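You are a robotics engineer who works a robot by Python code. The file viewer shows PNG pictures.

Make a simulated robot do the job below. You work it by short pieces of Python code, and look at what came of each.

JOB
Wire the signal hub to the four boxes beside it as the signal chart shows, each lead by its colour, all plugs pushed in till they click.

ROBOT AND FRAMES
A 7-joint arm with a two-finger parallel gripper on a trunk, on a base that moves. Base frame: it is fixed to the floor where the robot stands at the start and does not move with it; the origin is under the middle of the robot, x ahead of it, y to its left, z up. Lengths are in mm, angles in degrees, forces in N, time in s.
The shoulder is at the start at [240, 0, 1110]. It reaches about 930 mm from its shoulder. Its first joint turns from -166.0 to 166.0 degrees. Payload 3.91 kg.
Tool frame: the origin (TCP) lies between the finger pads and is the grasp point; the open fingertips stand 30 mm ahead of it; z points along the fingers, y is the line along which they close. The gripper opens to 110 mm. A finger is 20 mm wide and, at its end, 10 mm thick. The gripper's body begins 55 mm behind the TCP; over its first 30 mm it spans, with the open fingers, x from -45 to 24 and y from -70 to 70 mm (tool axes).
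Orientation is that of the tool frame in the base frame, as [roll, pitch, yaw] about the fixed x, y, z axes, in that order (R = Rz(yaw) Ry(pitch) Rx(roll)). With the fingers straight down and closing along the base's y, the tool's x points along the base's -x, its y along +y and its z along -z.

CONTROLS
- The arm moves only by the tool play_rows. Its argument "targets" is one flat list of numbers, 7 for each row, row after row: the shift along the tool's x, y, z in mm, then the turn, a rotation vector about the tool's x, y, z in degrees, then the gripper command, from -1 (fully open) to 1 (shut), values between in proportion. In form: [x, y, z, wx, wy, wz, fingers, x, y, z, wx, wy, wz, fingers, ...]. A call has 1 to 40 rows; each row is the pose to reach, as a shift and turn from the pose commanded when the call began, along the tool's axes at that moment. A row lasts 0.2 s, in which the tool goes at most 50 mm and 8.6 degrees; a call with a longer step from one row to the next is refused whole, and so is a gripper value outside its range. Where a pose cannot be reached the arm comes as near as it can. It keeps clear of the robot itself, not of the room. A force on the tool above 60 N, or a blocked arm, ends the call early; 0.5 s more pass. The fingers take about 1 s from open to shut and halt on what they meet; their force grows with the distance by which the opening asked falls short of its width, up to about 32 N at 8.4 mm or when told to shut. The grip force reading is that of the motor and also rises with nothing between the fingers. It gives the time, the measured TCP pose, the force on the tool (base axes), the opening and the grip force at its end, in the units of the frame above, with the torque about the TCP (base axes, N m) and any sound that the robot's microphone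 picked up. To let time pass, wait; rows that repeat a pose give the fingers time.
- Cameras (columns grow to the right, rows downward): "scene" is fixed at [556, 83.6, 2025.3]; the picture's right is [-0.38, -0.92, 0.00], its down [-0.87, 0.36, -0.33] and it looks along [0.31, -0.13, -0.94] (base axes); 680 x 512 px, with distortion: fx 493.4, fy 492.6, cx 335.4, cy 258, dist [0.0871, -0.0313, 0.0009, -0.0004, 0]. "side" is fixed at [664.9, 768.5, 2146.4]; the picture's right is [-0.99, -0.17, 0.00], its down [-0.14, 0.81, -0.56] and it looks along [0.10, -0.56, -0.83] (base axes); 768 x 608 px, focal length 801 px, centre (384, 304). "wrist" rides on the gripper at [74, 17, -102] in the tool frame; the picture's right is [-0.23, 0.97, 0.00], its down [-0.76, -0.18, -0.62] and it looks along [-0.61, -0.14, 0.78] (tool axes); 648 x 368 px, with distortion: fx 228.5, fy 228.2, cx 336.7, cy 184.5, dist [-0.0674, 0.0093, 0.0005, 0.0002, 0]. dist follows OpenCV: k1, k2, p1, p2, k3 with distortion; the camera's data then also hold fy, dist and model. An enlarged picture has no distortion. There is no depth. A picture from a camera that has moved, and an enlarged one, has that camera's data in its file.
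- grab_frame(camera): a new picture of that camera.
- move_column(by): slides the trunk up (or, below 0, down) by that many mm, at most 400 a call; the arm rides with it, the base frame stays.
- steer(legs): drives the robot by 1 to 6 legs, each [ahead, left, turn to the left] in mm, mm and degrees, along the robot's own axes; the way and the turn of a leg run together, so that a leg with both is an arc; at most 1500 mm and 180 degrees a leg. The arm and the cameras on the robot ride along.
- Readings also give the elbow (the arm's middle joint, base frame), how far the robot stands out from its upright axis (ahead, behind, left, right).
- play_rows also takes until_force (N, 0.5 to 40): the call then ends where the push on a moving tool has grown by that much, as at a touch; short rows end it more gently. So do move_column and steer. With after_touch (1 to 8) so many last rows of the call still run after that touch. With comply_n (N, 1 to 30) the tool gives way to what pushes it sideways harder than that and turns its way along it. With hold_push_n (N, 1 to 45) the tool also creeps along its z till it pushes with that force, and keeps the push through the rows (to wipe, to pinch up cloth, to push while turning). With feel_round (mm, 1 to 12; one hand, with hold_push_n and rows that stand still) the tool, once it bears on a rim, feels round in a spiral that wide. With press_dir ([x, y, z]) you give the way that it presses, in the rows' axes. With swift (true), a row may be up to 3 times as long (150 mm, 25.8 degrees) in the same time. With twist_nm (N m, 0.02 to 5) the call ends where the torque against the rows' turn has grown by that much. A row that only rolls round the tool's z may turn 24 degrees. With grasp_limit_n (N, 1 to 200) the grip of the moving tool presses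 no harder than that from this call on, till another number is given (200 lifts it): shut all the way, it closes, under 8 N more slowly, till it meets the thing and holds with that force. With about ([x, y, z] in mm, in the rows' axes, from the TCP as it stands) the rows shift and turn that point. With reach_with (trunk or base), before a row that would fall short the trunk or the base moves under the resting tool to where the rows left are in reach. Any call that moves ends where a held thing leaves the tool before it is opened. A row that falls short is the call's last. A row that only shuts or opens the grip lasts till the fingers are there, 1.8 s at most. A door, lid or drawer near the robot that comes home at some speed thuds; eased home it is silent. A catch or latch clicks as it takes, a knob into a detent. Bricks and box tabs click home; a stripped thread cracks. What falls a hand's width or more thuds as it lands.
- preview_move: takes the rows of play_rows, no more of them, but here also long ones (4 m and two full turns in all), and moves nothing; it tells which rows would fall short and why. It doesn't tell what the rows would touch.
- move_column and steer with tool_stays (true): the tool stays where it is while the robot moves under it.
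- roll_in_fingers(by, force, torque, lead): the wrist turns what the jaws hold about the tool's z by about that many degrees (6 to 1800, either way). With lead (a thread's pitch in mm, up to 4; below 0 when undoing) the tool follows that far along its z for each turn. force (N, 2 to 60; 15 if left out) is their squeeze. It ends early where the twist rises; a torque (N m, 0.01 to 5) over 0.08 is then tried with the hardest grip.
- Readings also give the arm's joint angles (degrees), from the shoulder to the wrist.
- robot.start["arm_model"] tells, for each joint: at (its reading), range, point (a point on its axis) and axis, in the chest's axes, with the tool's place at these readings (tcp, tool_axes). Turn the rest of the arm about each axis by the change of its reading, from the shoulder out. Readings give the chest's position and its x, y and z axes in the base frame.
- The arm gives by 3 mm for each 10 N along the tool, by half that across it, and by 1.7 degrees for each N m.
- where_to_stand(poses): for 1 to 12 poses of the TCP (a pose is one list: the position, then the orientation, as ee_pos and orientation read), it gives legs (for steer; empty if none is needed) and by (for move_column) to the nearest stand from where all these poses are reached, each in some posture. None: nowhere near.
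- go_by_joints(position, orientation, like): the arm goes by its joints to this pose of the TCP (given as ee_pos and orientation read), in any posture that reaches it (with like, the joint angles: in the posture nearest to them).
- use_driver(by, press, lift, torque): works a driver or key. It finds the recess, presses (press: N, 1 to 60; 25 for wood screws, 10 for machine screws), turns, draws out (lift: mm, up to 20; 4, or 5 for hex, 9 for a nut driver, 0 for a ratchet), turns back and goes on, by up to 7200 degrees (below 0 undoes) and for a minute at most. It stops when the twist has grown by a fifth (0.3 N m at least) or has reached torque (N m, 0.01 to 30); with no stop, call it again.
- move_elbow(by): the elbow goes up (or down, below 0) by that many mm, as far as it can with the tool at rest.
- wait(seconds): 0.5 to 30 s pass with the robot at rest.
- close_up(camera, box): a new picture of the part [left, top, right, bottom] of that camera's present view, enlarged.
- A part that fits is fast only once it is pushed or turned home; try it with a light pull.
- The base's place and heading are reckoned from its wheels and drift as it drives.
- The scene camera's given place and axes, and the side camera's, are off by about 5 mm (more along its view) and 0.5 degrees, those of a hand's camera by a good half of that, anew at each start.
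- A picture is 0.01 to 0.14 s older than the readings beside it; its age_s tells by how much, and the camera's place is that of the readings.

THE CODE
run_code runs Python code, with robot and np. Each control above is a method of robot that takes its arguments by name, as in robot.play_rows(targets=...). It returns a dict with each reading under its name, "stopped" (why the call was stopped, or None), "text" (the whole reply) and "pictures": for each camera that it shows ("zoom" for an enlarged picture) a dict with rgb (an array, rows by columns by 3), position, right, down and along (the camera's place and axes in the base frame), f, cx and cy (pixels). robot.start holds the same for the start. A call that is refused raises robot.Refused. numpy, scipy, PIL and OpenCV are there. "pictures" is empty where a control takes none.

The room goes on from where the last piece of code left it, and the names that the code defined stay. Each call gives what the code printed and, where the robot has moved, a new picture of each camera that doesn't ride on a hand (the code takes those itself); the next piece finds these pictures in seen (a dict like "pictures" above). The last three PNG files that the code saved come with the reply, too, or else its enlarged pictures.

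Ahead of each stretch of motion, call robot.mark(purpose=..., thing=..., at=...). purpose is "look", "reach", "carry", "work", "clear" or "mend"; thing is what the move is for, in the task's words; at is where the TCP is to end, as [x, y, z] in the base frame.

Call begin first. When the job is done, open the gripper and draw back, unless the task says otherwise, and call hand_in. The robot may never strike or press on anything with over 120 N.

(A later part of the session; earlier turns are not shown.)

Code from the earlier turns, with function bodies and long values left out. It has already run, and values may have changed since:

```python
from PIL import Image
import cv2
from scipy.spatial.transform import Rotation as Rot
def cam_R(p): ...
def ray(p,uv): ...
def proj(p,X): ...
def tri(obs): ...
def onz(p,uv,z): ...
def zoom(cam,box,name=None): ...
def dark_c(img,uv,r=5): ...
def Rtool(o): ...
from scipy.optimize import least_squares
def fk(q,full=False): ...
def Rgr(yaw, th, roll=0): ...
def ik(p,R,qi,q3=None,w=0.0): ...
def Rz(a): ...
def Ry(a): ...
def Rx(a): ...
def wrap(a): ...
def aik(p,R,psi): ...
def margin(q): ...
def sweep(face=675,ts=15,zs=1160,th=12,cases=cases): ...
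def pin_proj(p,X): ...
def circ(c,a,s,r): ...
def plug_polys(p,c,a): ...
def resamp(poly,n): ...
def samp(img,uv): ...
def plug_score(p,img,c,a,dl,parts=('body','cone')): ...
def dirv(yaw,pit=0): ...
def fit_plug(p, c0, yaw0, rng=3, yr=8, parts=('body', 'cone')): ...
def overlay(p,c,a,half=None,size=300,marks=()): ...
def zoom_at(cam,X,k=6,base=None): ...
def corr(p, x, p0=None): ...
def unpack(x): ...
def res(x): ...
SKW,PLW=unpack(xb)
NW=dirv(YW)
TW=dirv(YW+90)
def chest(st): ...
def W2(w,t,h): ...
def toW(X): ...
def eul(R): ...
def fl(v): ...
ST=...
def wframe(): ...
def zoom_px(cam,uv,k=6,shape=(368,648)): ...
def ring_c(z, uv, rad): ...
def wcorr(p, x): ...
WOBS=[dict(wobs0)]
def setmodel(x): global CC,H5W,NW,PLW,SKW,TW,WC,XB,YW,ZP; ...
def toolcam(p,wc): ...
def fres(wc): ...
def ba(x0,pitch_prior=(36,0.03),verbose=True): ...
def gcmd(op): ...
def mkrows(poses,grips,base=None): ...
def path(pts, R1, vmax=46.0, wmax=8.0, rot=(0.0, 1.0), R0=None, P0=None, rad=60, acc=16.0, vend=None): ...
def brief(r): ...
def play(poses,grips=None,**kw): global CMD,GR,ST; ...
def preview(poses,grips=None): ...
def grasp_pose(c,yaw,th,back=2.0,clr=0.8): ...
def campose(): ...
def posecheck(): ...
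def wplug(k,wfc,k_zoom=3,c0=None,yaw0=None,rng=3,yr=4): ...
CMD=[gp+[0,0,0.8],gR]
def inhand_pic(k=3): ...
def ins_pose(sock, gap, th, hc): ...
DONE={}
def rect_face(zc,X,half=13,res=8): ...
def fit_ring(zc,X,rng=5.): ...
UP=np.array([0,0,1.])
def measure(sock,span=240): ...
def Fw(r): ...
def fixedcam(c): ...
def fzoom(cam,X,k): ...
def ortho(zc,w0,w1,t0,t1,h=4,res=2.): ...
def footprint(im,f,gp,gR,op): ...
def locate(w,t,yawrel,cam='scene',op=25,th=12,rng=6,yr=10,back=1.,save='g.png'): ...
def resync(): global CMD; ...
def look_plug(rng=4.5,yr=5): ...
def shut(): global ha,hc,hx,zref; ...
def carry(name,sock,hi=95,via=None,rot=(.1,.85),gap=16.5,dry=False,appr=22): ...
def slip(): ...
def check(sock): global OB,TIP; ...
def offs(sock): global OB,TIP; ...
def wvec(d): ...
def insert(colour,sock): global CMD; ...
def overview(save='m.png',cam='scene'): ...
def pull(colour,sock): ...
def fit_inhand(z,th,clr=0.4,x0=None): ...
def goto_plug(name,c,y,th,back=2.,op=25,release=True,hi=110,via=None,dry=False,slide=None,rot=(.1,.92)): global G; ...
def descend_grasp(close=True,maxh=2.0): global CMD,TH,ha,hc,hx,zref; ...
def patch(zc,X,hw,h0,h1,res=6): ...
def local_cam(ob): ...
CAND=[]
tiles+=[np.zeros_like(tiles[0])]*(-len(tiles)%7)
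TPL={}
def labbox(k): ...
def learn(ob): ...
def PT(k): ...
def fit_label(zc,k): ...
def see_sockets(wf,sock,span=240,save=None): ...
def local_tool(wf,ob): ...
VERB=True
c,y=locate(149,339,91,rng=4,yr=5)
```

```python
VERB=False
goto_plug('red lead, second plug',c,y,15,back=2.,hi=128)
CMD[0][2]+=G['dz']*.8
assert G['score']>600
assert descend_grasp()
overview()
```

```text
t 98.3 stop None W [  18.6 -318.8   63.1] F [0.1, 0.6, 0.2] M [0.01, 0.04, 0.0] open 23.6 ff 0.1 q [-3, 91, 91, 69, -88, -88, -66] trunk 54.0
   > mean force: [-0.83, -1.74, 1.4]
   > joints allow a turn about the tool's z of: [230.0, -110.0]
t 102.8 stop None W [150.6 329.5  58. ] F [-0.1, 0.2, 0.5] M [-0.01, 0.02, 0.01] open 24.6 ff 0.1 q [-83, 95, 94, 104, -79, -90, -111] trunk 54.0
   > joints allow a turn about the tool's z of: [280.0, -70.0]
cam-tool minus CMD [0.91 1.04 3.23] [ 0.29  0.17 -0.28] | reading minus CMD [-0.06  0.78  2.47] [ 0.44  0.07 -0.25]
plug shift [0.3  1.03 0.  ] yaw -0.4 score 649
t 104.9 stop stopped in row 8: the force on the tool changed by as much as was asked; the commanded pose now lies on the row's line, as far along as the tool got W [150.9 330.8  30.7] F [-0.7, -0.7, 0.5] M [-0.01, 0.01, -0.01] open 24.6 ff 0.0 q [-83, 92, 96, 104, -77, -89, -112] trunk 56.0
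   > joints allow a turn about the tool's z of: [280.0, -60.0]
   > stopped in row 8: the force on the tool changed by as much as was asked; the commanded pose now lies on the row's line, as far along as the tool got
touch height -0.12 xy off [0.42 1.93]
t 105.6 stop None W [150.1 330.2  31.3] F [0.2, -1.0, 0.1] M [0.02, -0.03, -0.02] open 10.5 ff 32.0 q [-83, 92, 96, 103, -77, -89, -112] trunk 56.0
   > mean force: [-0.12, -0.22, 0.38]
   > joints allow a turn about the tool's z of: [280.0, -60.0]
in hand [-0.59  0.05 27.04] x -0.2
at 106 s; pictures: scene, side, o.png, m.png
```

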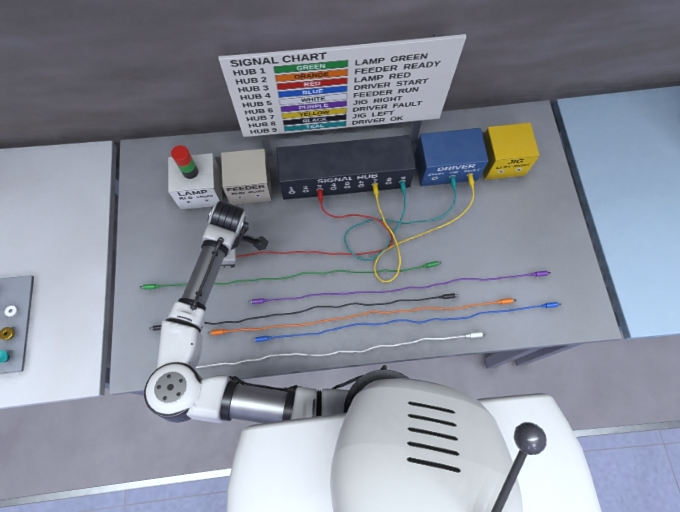

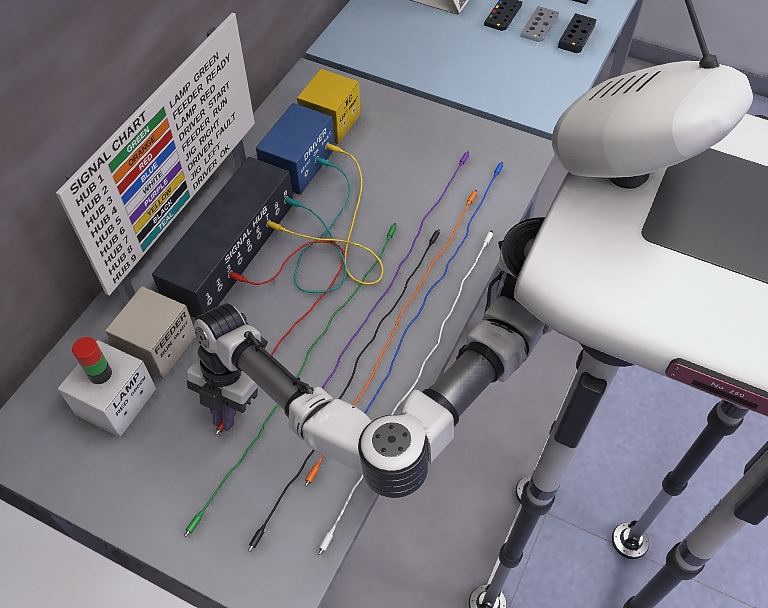

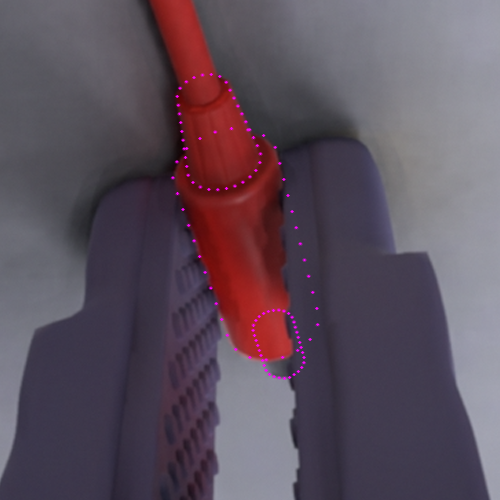

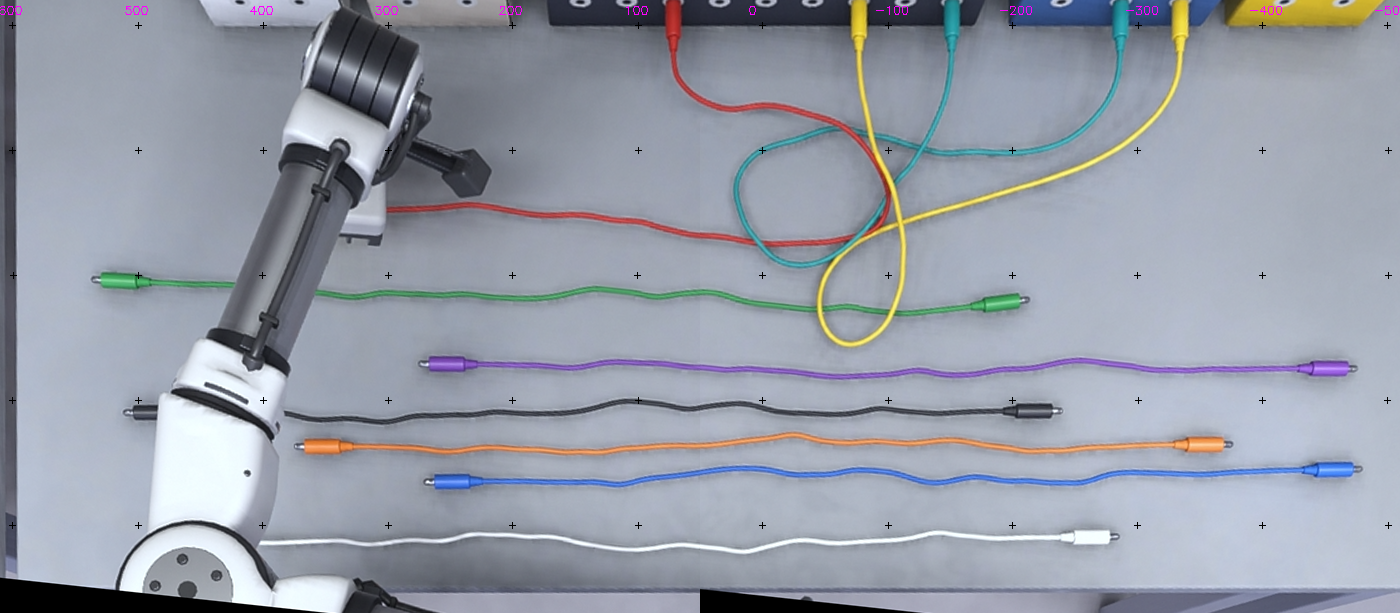

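```python
VERB=True
print(carry('red lead to LAMP RED','LR',hi=80,rot=(.1,.85)))
learn(OB);overview()
```

```text
t 109.7 stop None W [ 37.9 407.3  64.5] F [-0.9, -0.2, -1.1] M [0.02, 0.0, 0.02] open 10.5 ff 32.1 q [-75, 90, 89, 72, -90, -76, 3] trunk 56.0
   > joints allow a turn about the tool's z of: [160.0, -170.0]
LG:-0.2,0.6 | FRUN:-0.2,0.6 | FRDY:0.2,0.6 | lFRDY:0.4,0.5
  local e [ 0.33 -0.53 -0.18 -0.01  0.01  0.01] n 4 max res 0.5
tip rel socket (w,t,h) [7.53 0.47 1.43] axis t,h deg [ 0.19 -0.15] true-CMD [ 0.16  0.04 -0.38]
in hand [-0.68  0.05 27.06] x -0.1
slip along 0.1
(array([7.53, 0.17, 0.53]), np.float64(0.10000000000000009))
at 110 s; pictures: scene, side, o.png, m.png
```

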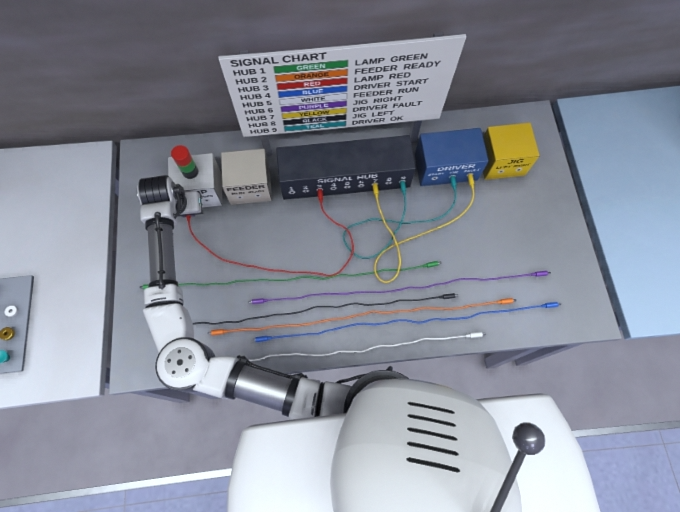

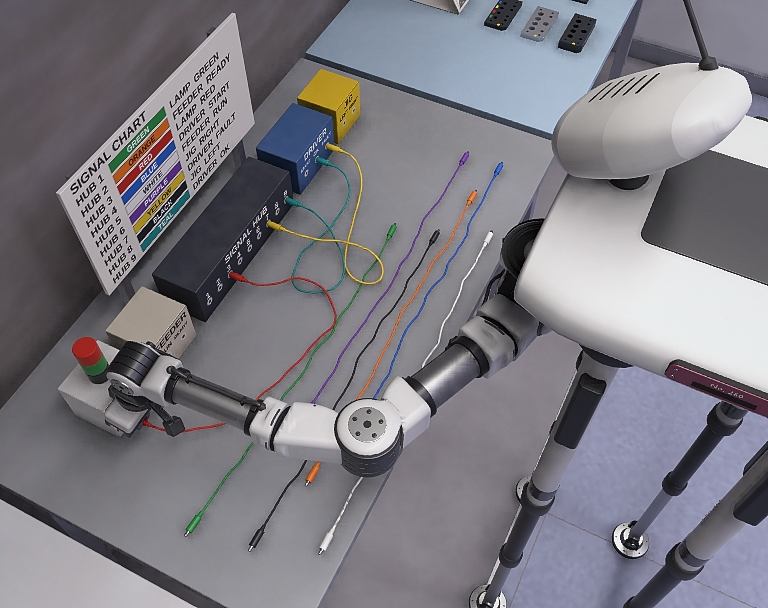

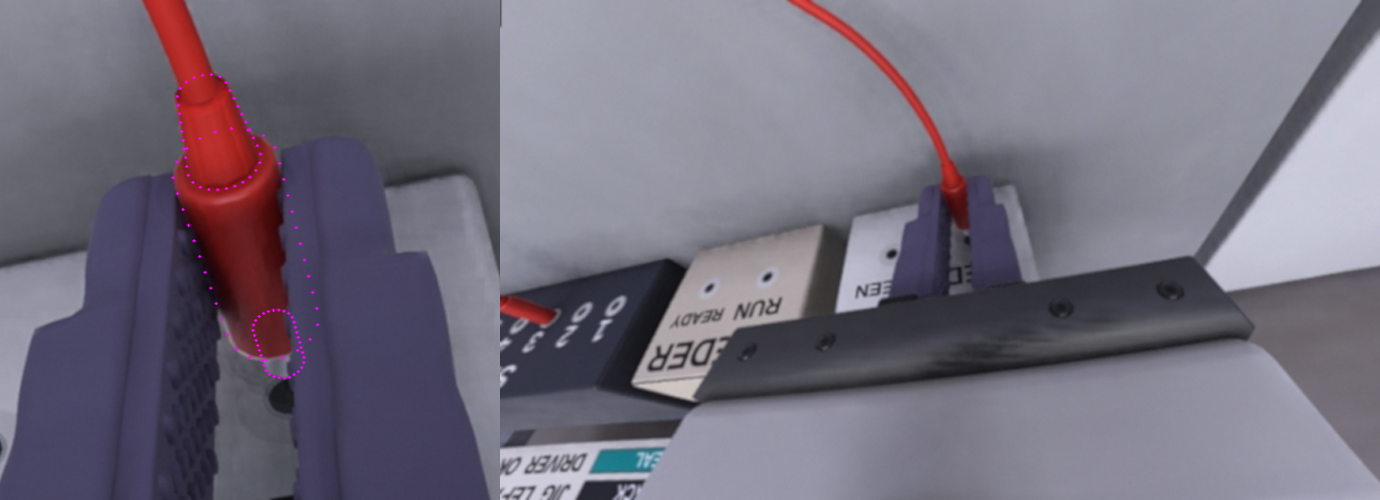

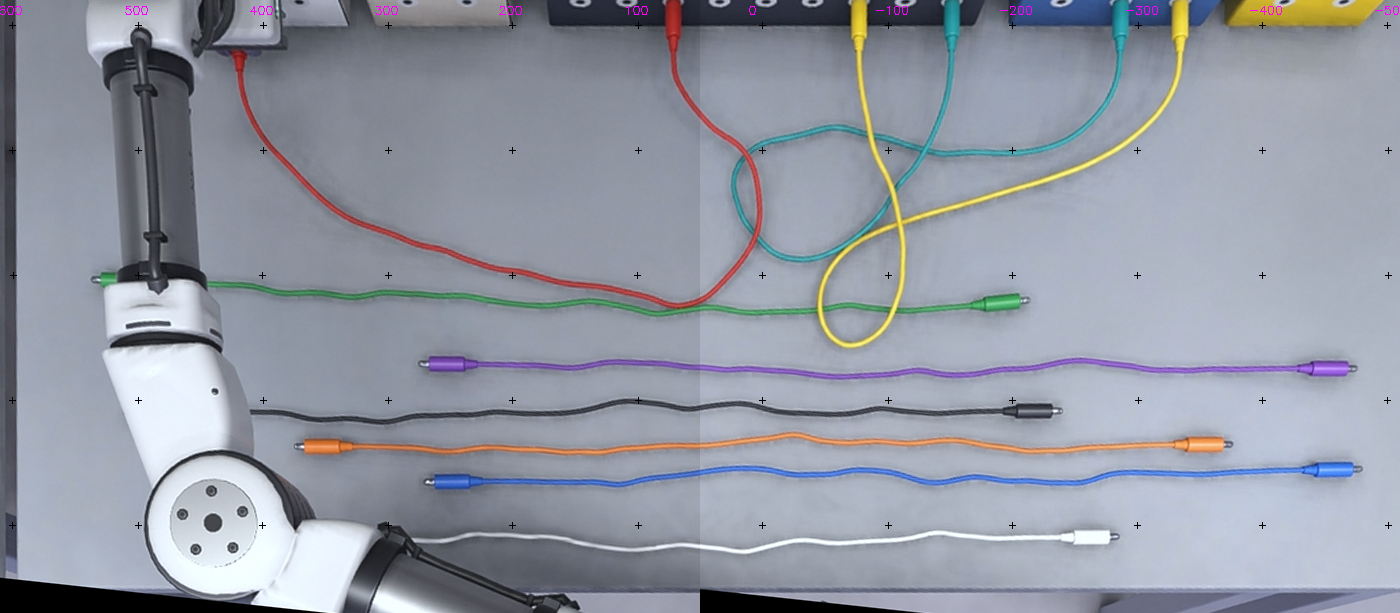

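```python
VERB=False
print(insert('red','LR'));learn(OB)
c,y=locate(221,-192,-83,rng=4,yr=5)
```

```text
t 110.5 stop None W [ 31.8 408.4  65.7] F [-0.4, 0.1, 0.6] M [0.0, 0.03, 0.03] open 10.5 ff 32.3 q [-74, 90, 89, 71, -90, -76, 4] trunk 56.0
   > joints allow a turn about the tool's z of: [160.0, -170.0]
  local e [ 0.24 -1.17 -0.97 -0.01  0.03  0.07] n 5 max res 0.4
tip rel socket (w,t,h) [2.3  0.16 0.91] axis t,h deg [ 0.07 -0.11] true-CMD [ 0.08 -0.01 -0.4 ]
at mouth [ 2.3  -0.14  0.01]
t 112.6 stop None W [ 22.6 408.9  65.8] F [-15.6, 0.3, 0.9] M [0.0, 0.31, -0.09] open 10.5 ff 32.3 q [-72, 90, 88, 67, -90, -77, 5] trunk 56.0
   > joints allow a turn about the tool's z of: [160.0, -170.0]
   > heard: snap
  local e [ 1.46 -0.46  0.86 -0.01 -0.04 -0.01] n 5 max res 0.5
tip rel socket (w,t,h) [-8.16  0.2   1.25] axis t,h deg [ 0.16 -0.93] true-CMD [ 4.14 -0.08  0.38]
pushed [-8.16 -0.1   0.35] [-15.   -4.3   0.9] snap True
t 114.5 stop stopped in row 7: the force on the tool changed by as much as was asked; the commanded pose now lies on the row's line, as far along as the tool got W [ 23.1 408.9  65.4] F [0.4, -1.0, 0.0] M [-0.01, -0.04, 0.02] open 10.5 ff 31.9 q [-72, 89, 88, 68, -90, -77, 5] trunk 59.0
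   > joints allow a turn about the tool's z of: [160.0, -170.0]
   > stopped in row 7: the force on the tool changed by as much as was asked; the commanded pose now lies on the row's line, as far along as the tool got
  local e [ 1.03 -0.19 -0.31  0.    0.    0.01] n 5 max res 0.4
tip rel socket (w,t,h) [-8.27  0.11  1.21] axis t,h deg [0.04 0.13] true-CMD [-0.51 -0.19  0.78]
after pull [-8.27 -0.19  0.31] [ 0.68 -0.84  0.  ] held True
True
plug at w,t 222.9 -190.8 yaw rel -84.5 score 833
at 115 s; pictures: scene, side, g.png
```

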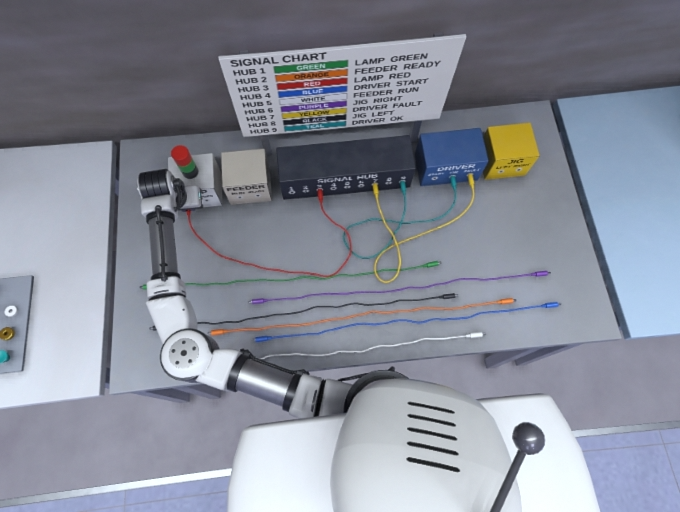

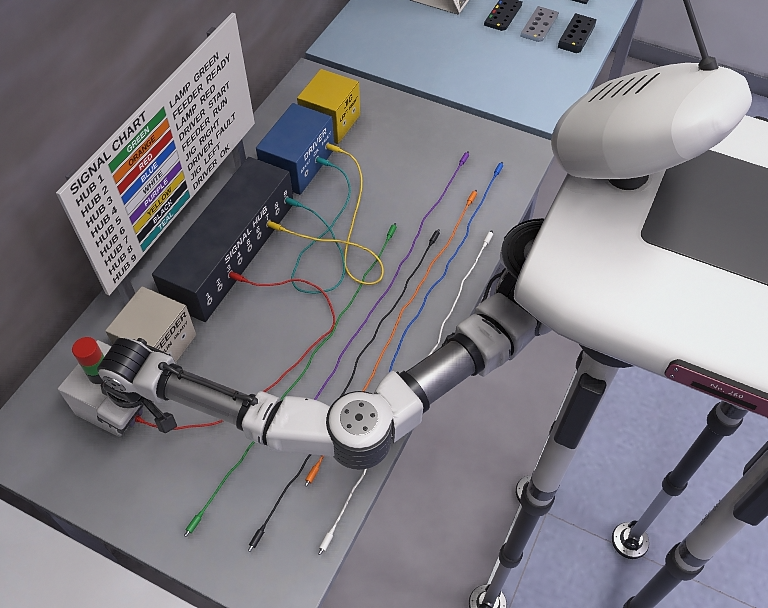

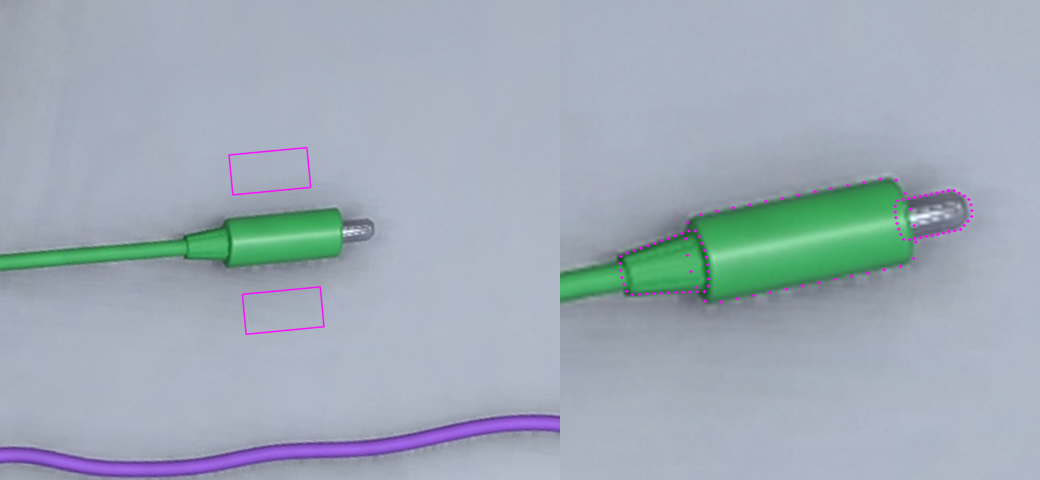

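```python
goto_plug('green lead, right plug',c,y,12,back=2.,hi=125,via=[W2(110,330,128)])
CMD[0][2]+=G['dz']*.8
assert G['score']>600
assert descend_grasp()
carry('green lead to HUB 1','H1',hi=85,via=[W2(280,-150,100),W2(255,-10,115)],rot=(.15,.85),dry=True)
```

```text
t 115.3 stop None W [ 24.9 409.7  65.7] F [-0.2, 1.0, -0.2] M [-0.04, -0.02, 0.01] open 24.9 ff 0.0 q [-73, 89, 88, 68, -90, -77, 5] trunk 59.0
   > mean force: [0.02, -0.59, 0.0]
   > joints allow a turn about the tool's z of: [160.0, -170.0]
t 119.5 stop None W [ 225.  -181.5   58.1] F [0.4, -0.2, -0.5] M [-0.04, 0.01, -0.01] open 24.9 ff 0.0 q [-40, 93, 91, 128, -91, -75, -3] trunk 59.0
   > joints allow a turn about the tool's z of: [170.0, -170.0]
cam-tool minus CMD [-0.44  0.94  2.18] [-0.09  0.33 -0.13] | reading minus CMD [-0.93  1.44  2.71] [-0.25  0.25 -0.11]
plug shift [1.06 0.58 0.  ] yaw 0.1 score 596
Traceback (most recent call last):
  File "code55", line 4, in <module>
    assert G['score']>600
           ^^^^^^^^^^^^^^
AssertionError
at 119 s; pictures: scene, side, o.png
```

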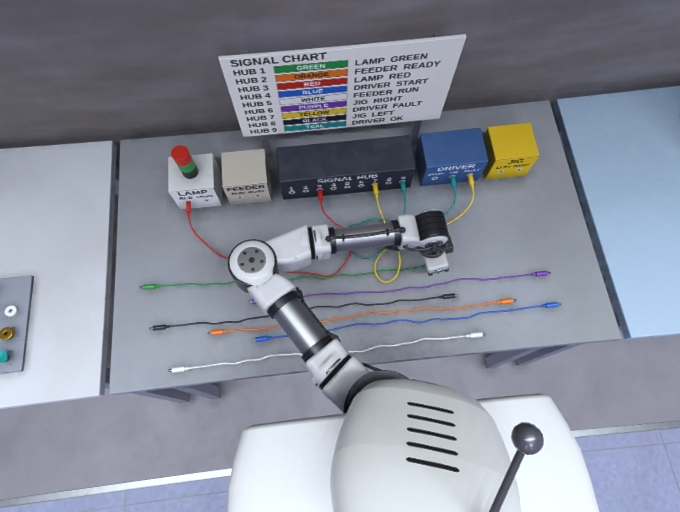

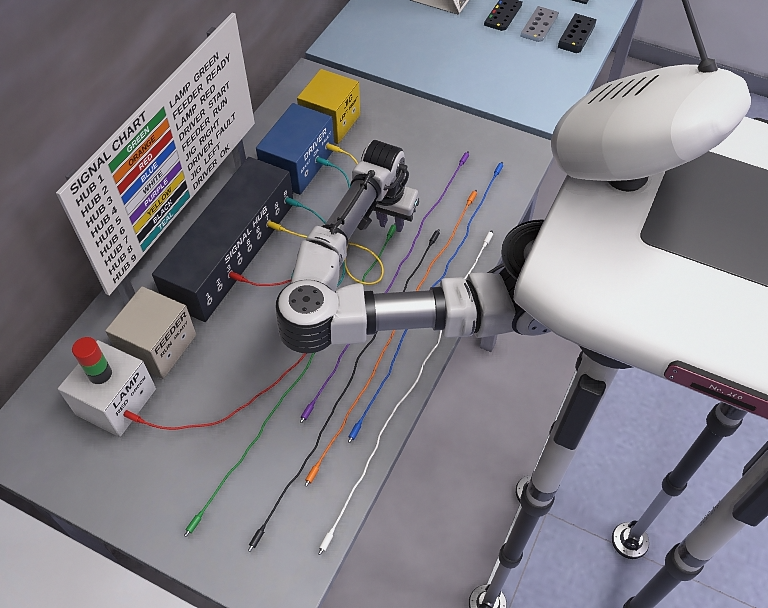

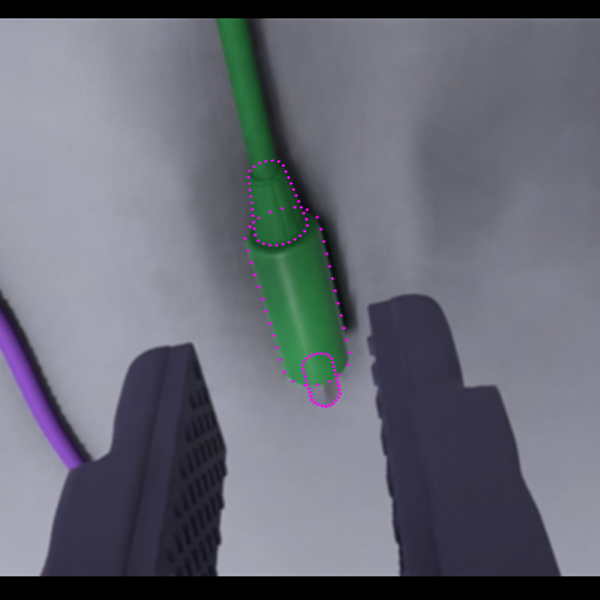

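```python
def trim_rot(k=.7):
    wf,P,R=campose();v=(Rot.from_matrix(R@CMD[1].T).as_rotvec()+Rot.from_matrix(Rtool(ST['orientation'])@CMD[1].T).as_rotvec())/2
    CMD[1]=Rot.from_rotvec(v*k).as_matrix()@CMD[1]
trim_rot()
assert descend_grasp()
print(carry('green lead to HUB 1','H1',hi=85,via=[W2(280,-150,100),W2(255,-10,115)],rot=(.15,.85)))
learn(OB);overview()
```

```text
t 121.8 stop stopped in row 9: the force on the tool changed by as much as was asked; the commanded pose now lies on the row's line, as far along as the tool got W [ 222.1 -182.5   32. ] F [0.8, -0.3, 0.0] M [0.01, 0.04, 0.05] open 24.9 ff 0.1 q [-40, 91, 94, 128, -87, -74, -4] trunk 61.0
   > joints allow a turn about the tool's z of: [170.0, -170.0]
   > stopped in row 9: the force on the tool changed by as much as was asked; the commanded pose now lies on the row's line, as far along as the tool got
touch height 1.0 xy off [-0.51  0.53]
t 122.5 stop None W [ 222.4 -182.5   32.1] F [0.2, 0.0, 1.0] M [0.01, 0.0, -0.03] open 10.3 ff 32.0 q [-40, 91, 94, 128, -87, -74, -4] trunk 61.0
   > mean force: [0.0, -0.13, -0.03]
   > joints allow a turn about the tool's z of: [170.0, -170.0]
in hand [-2.69  0.05 26.97] x 2.0
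t 126.4 stop None W [ 38.7 141.8  66.6] F [0.5, -0.2, -0.4] M [-0.01, 0.0, 0.0] open 10.3 ff 32.1 q [-66, 94, 92, 102, -86, -78, -37] trunk 61.0
   > joints allow a turn about the tool's z of: [200.0, -130.0]
  local e [ 0.6   0.67  0.11  0.02 -0.08 -0.01] n 11 max res 0.7
tip rel socket (w,t,h) [ 7.51 -1.21  2.51] axis t,h deg [ 0.14 -0.  ] true-CMD [ 0.21 -1.72  0.61]
in hand [-3.08  0.05 27.06] x 2.4
slip along 0.4
(array([ 7.51, -1.51,  1.61]), np.float64(0.40000000000000036))
at 126 s; pictures: scene, side, o.png, m.png
```

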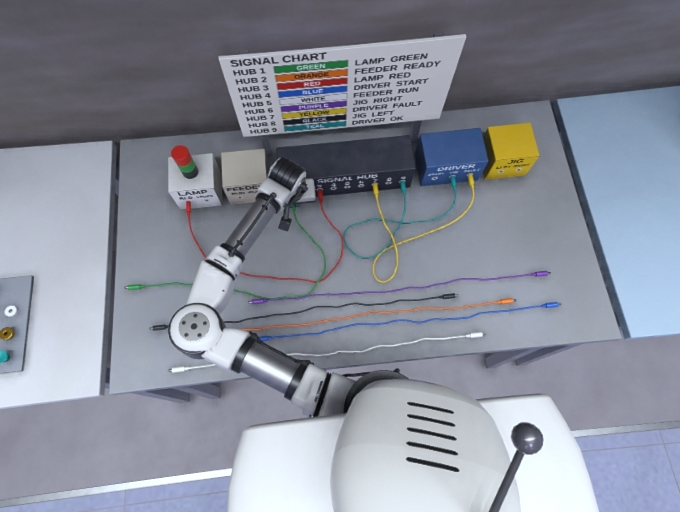

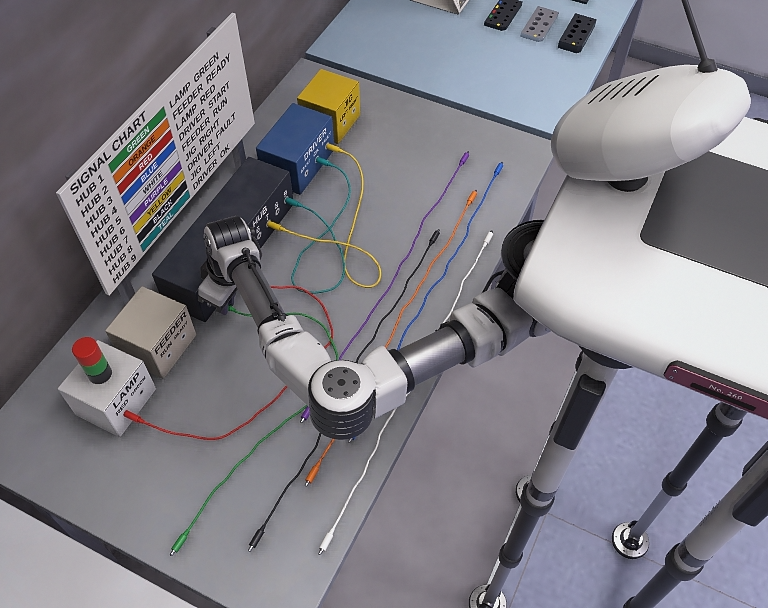

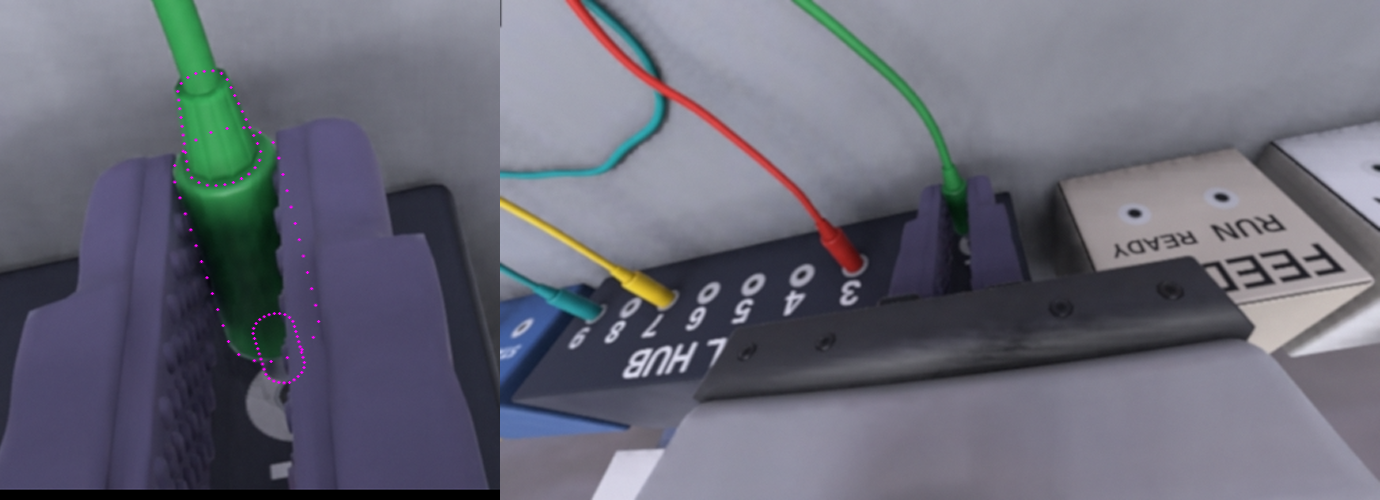

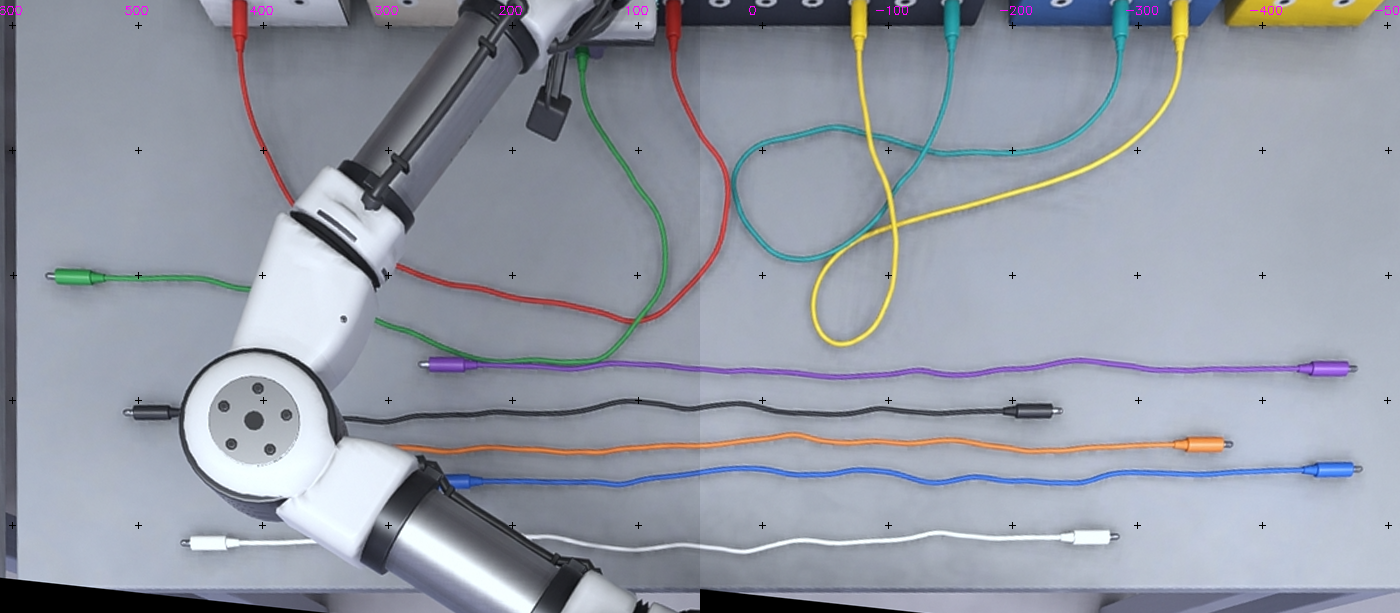

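```python
print(insert('green','H1'));learn(OB)
c,y=locate(272,253,90,rng=4,yr=5,op=22,back=2)
```

```text
t 127.1 stop None W [ 34.2 145.7  65.3] F [0.1, 0.6, -1.0] M [0.01, -0.01, -0.02] open 10.3 ff 31.7 q [-65, 94, 92, 101, -86, -78, -36] trunk 61.0
   > joints allow a turn about the tool's z of: [200.0, -150.0]
  local e [ 0.22  0.12 -0.97  0.01 -0.03  0.04] n 11 max res 0.3
tip rel socket (w,t,h) [2.36 1.52 1.67] axis t,h deg [0.08 0.05] true-CMD [ 0.19 -0.47  1.35]
at mouth [2.36 1.22 0.77]
t 129.4 stop None W [ 23.8 143.9  65.7] F [-11.8, 2.4, -0.2] M [0.06, 0.26, -0.04] open 10.3 ff 31.8 q [-63, 94, 92, 98, -87, -78, -35] trunk 61.0
   > joints allow a turn about the tool's z of: [200.0, -140.0]
   > heard: snap
  local e [ 0.82 -0.47 -0.02 -0.01 -0.05  0.02] n 11 max res 0.3
tip rel socket (w,t,h) [-8.72  0.18  0.89] axis t,h deg [ 0.03 -0.63] true-CMD [ 3.77 -0.78  1.55]
pushed [-8.72 -0.12 -0.01] [-11.98  -1.17  -0.2 ] snap True
t 131.3 stop stopped in row 7: the force on the tool changed by as much as was asked; the commanded pose now lies on the row's line, as far along as the tool got W [ 24.2 143.8  65.4] F [0.3, -0.6, 0.1] M [-0.04, 0.01, -0.02] open 10.3 ff 31.5 q [-63, 94, 92, 98, -86, -78, -36] trunk 59.0
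   > joints allow a turn about the tool's z of: [200.0, -140.0]
   > stopped in row 7: the force on the tool changed by as much as was asked; the commanded pose now lies on the row's line, as far along as the tool got
  local e [ 0.7  -0.61  0.43 -0.01 -0.   -0.02] n 11 max res 0.4
tip rel socket (w,t,h) [-8.65  0.12  0.97] axis t,h deg [0.07 0.11] true-CMD [-1.32  0.19  0.4 ]
after pull [-8.65 -0.18  0.07] [ 0.46 -0.49  0.1 ] held True
True
plug at w,t 272.1 252.3 yaw rel 89.1 score 611
at 131 s; pictures: scene, side, g.png
```

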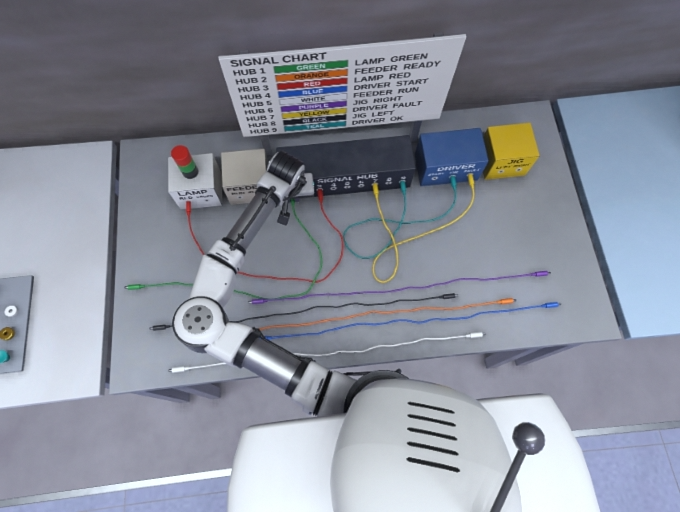

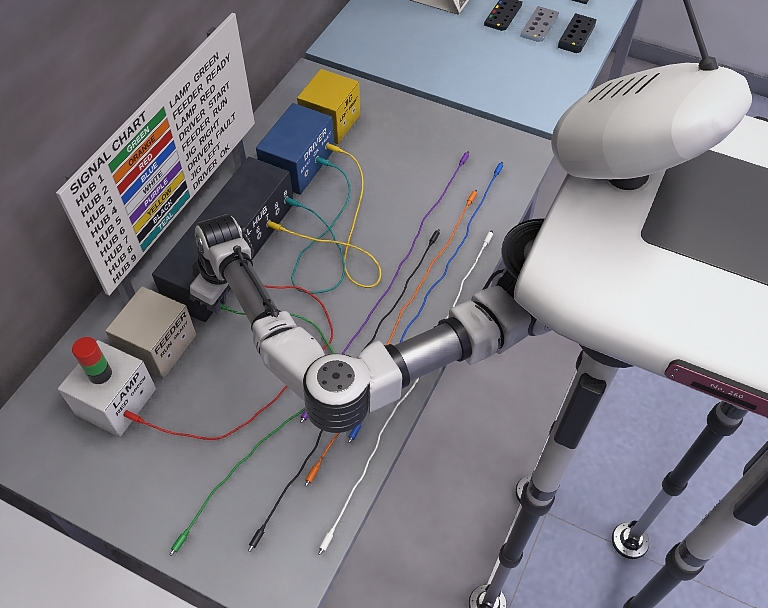

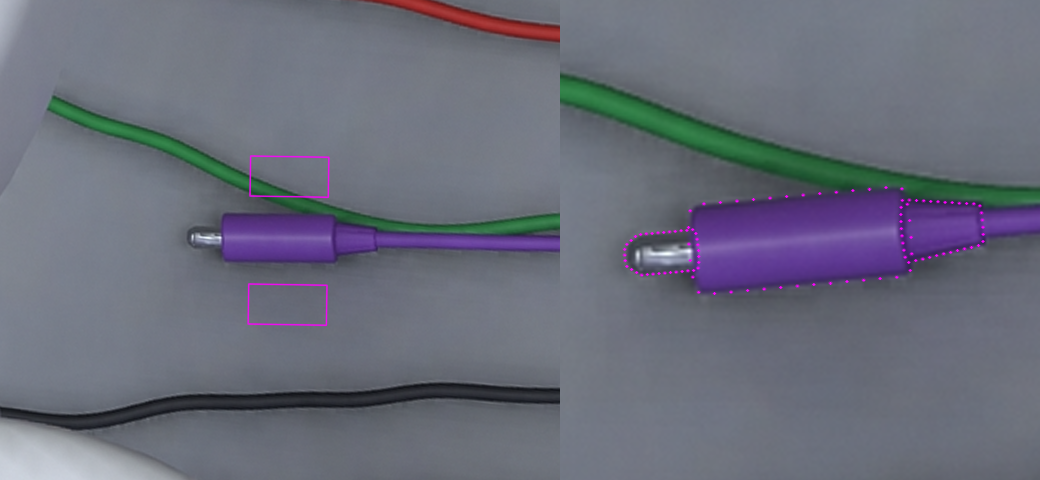

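```python
goto_plug('purple lead, left plug',c,y,12,back=1.,op=21,slide=41*dirv(y),hi=115)
CMD[0][2]+=G['dz']*.8;trim_rot()
```

```text
t 132.3 stop None W [ 22.8 146.1  64.6] F [0.4, 0.1, -0.2] M [0.02, -0.01, 0.01] open 24.6 ff 0.1 q [-64, 94, 92, 98, -86, -78, -35] trunk 59.0
   > mean force: [-0.54, -1.42, 0.99]
   > joints allow a turn about the tool's z of: [200.0, -140.0]
t 135.9 stop None W [272.1 286.7  54.1] F [1.1, -0.4, -0.2] M [-0.03, 0.03, -0.01] open 21.3 ff 0.0 q [-101, 98, 95, 128, -82, -87, -117] trunk 59.0
   > joints allow a turn about the tool's z of: [290.0, -60.0]
cam-tool minus CMD [-0.31  1.08 -0.68] [ 0.28 -0.23  0.2 ] | reading minus CMD [-0.3   0.83 -1.29] [ 0.29 -0.09  0.17]
plug shift [-0.43  1.6   0.  ] yaw 0.3 score 606
at 136 s; pictures: scene, side, o.png
```

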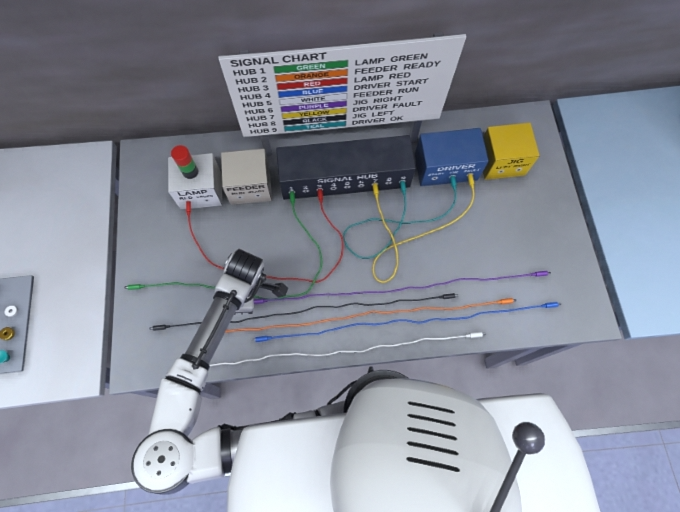

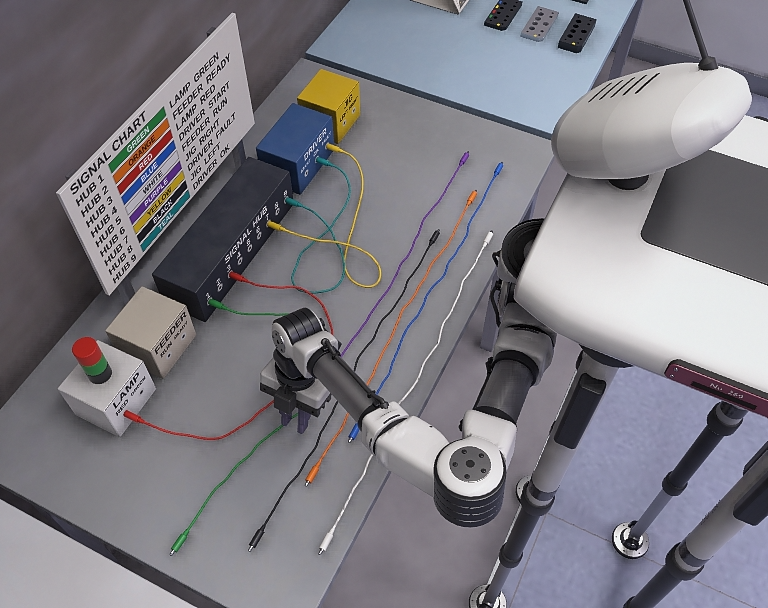

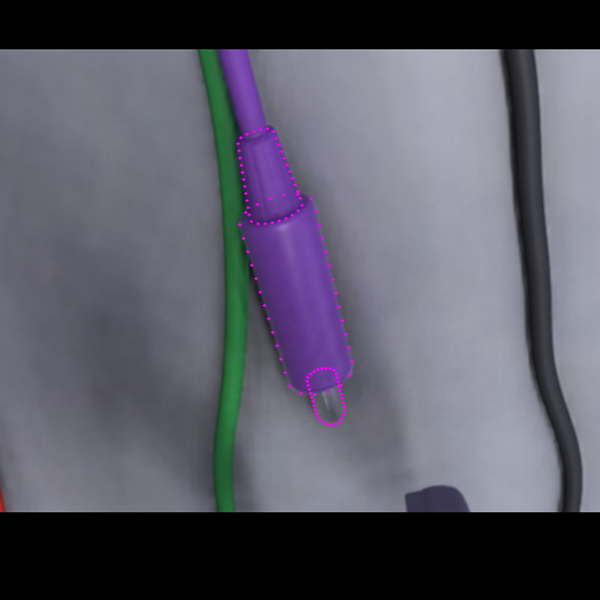

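```python
CMD[0][2]+=0.3
descend_grasp(close=False)
z=inhand_pic(3);Image.fromarray(cv2.resize(z['rgb'],None,fx=1.5,fy=1.5,interpolation=cv2.INTER_CUBIC)).save('o.png')
```

```text
t 139.9 stop stopped in row 18: the force on the tool changed by as much as was asked; the commanded pose now lies on the row's line, as far along as the tool got W [270.3 245.8  30.7] F [0.5, 0.3, 0.0] M [0.0, 0.03, 0.0] open 21.3 ff 0.0 q [-97, 96, 98, 132, -79, -87, -124] trunk 57.0
   > joints allow a turn about the tool's z of: [290.0, -50.0]
   > stopped in row 18: the force on the tool changed by as much as was asked; the commanded pose now lies on the row's line, as far along as the tool got
touch height 0.22 xy off [ 1.63 -0.06]
at 140 s; pictures: scene, side, o.png
```

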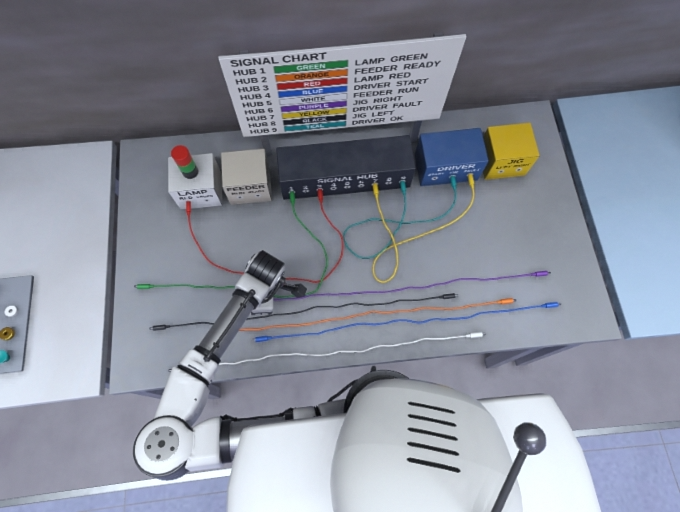

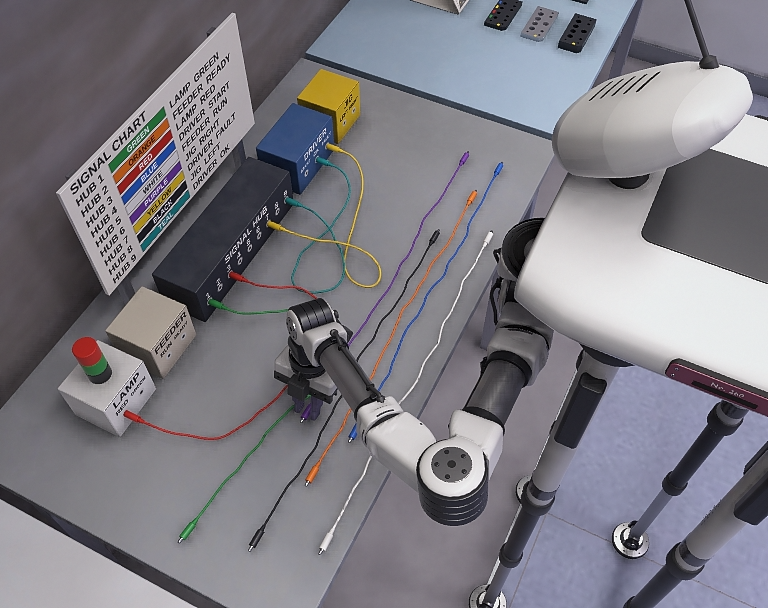

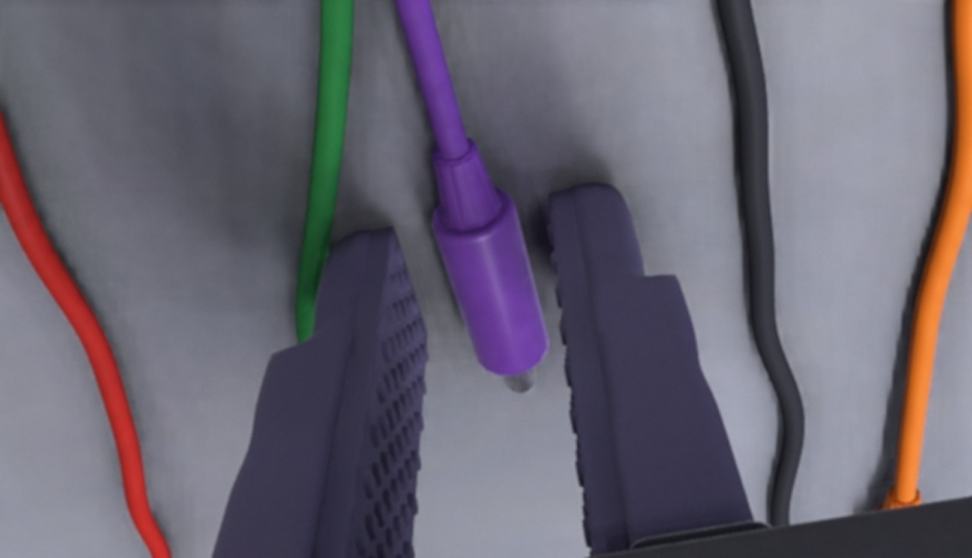

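```python
assert shut()
print(carry('purple lead to HUB 6','H6',hi=112,rot=(.05,.7)))
learn(OB);overview()
```

```text
t 140.7 stop None W [270.3 245.8  30.6] F [0.2, -0.1, 1.0] M [0.01, -0.02, 0.0] open 10.5 ff 31.5 q [-97, 96, 98, 132, -79, -87, -124] trunk 57.0
   > mean force: [-0.36, -0.06, 0.24]
   > joints allow a turn about the tool's z of: [290.0, -50.0]
in hand [-0.83  0.05 26.58] x 0.1
t 145.2 stop None W [ 38.6 -35.   66.6] F [-0.2, -0.2, 0.4] M [-0.01, -0.01, 0.03] open 10.5 ff 32.3 q [-47, 95, 93, 105, -84, -80, -59] trunk 57.0
   > joints allow a turn about the tool's z of: [230.0, -110.0]
  local e [-0.62 -0.11  0.4   0.01  0.02  0.04] n 12 max res 0.3
tip rel socket (w,t,h) [8.67 1.2  2.12] axis t,h deg [0.04 0.06] true-CMD [1.4  0.92 0.18]
in hand [-1.12  0.05 26.64] x 0.4
slip along 0.3
(array([8.67, 0.9 , 1.22]), np.float64(0.3000000000000007))
at 145 s; pictures: scene, side, o.png, m.png
```

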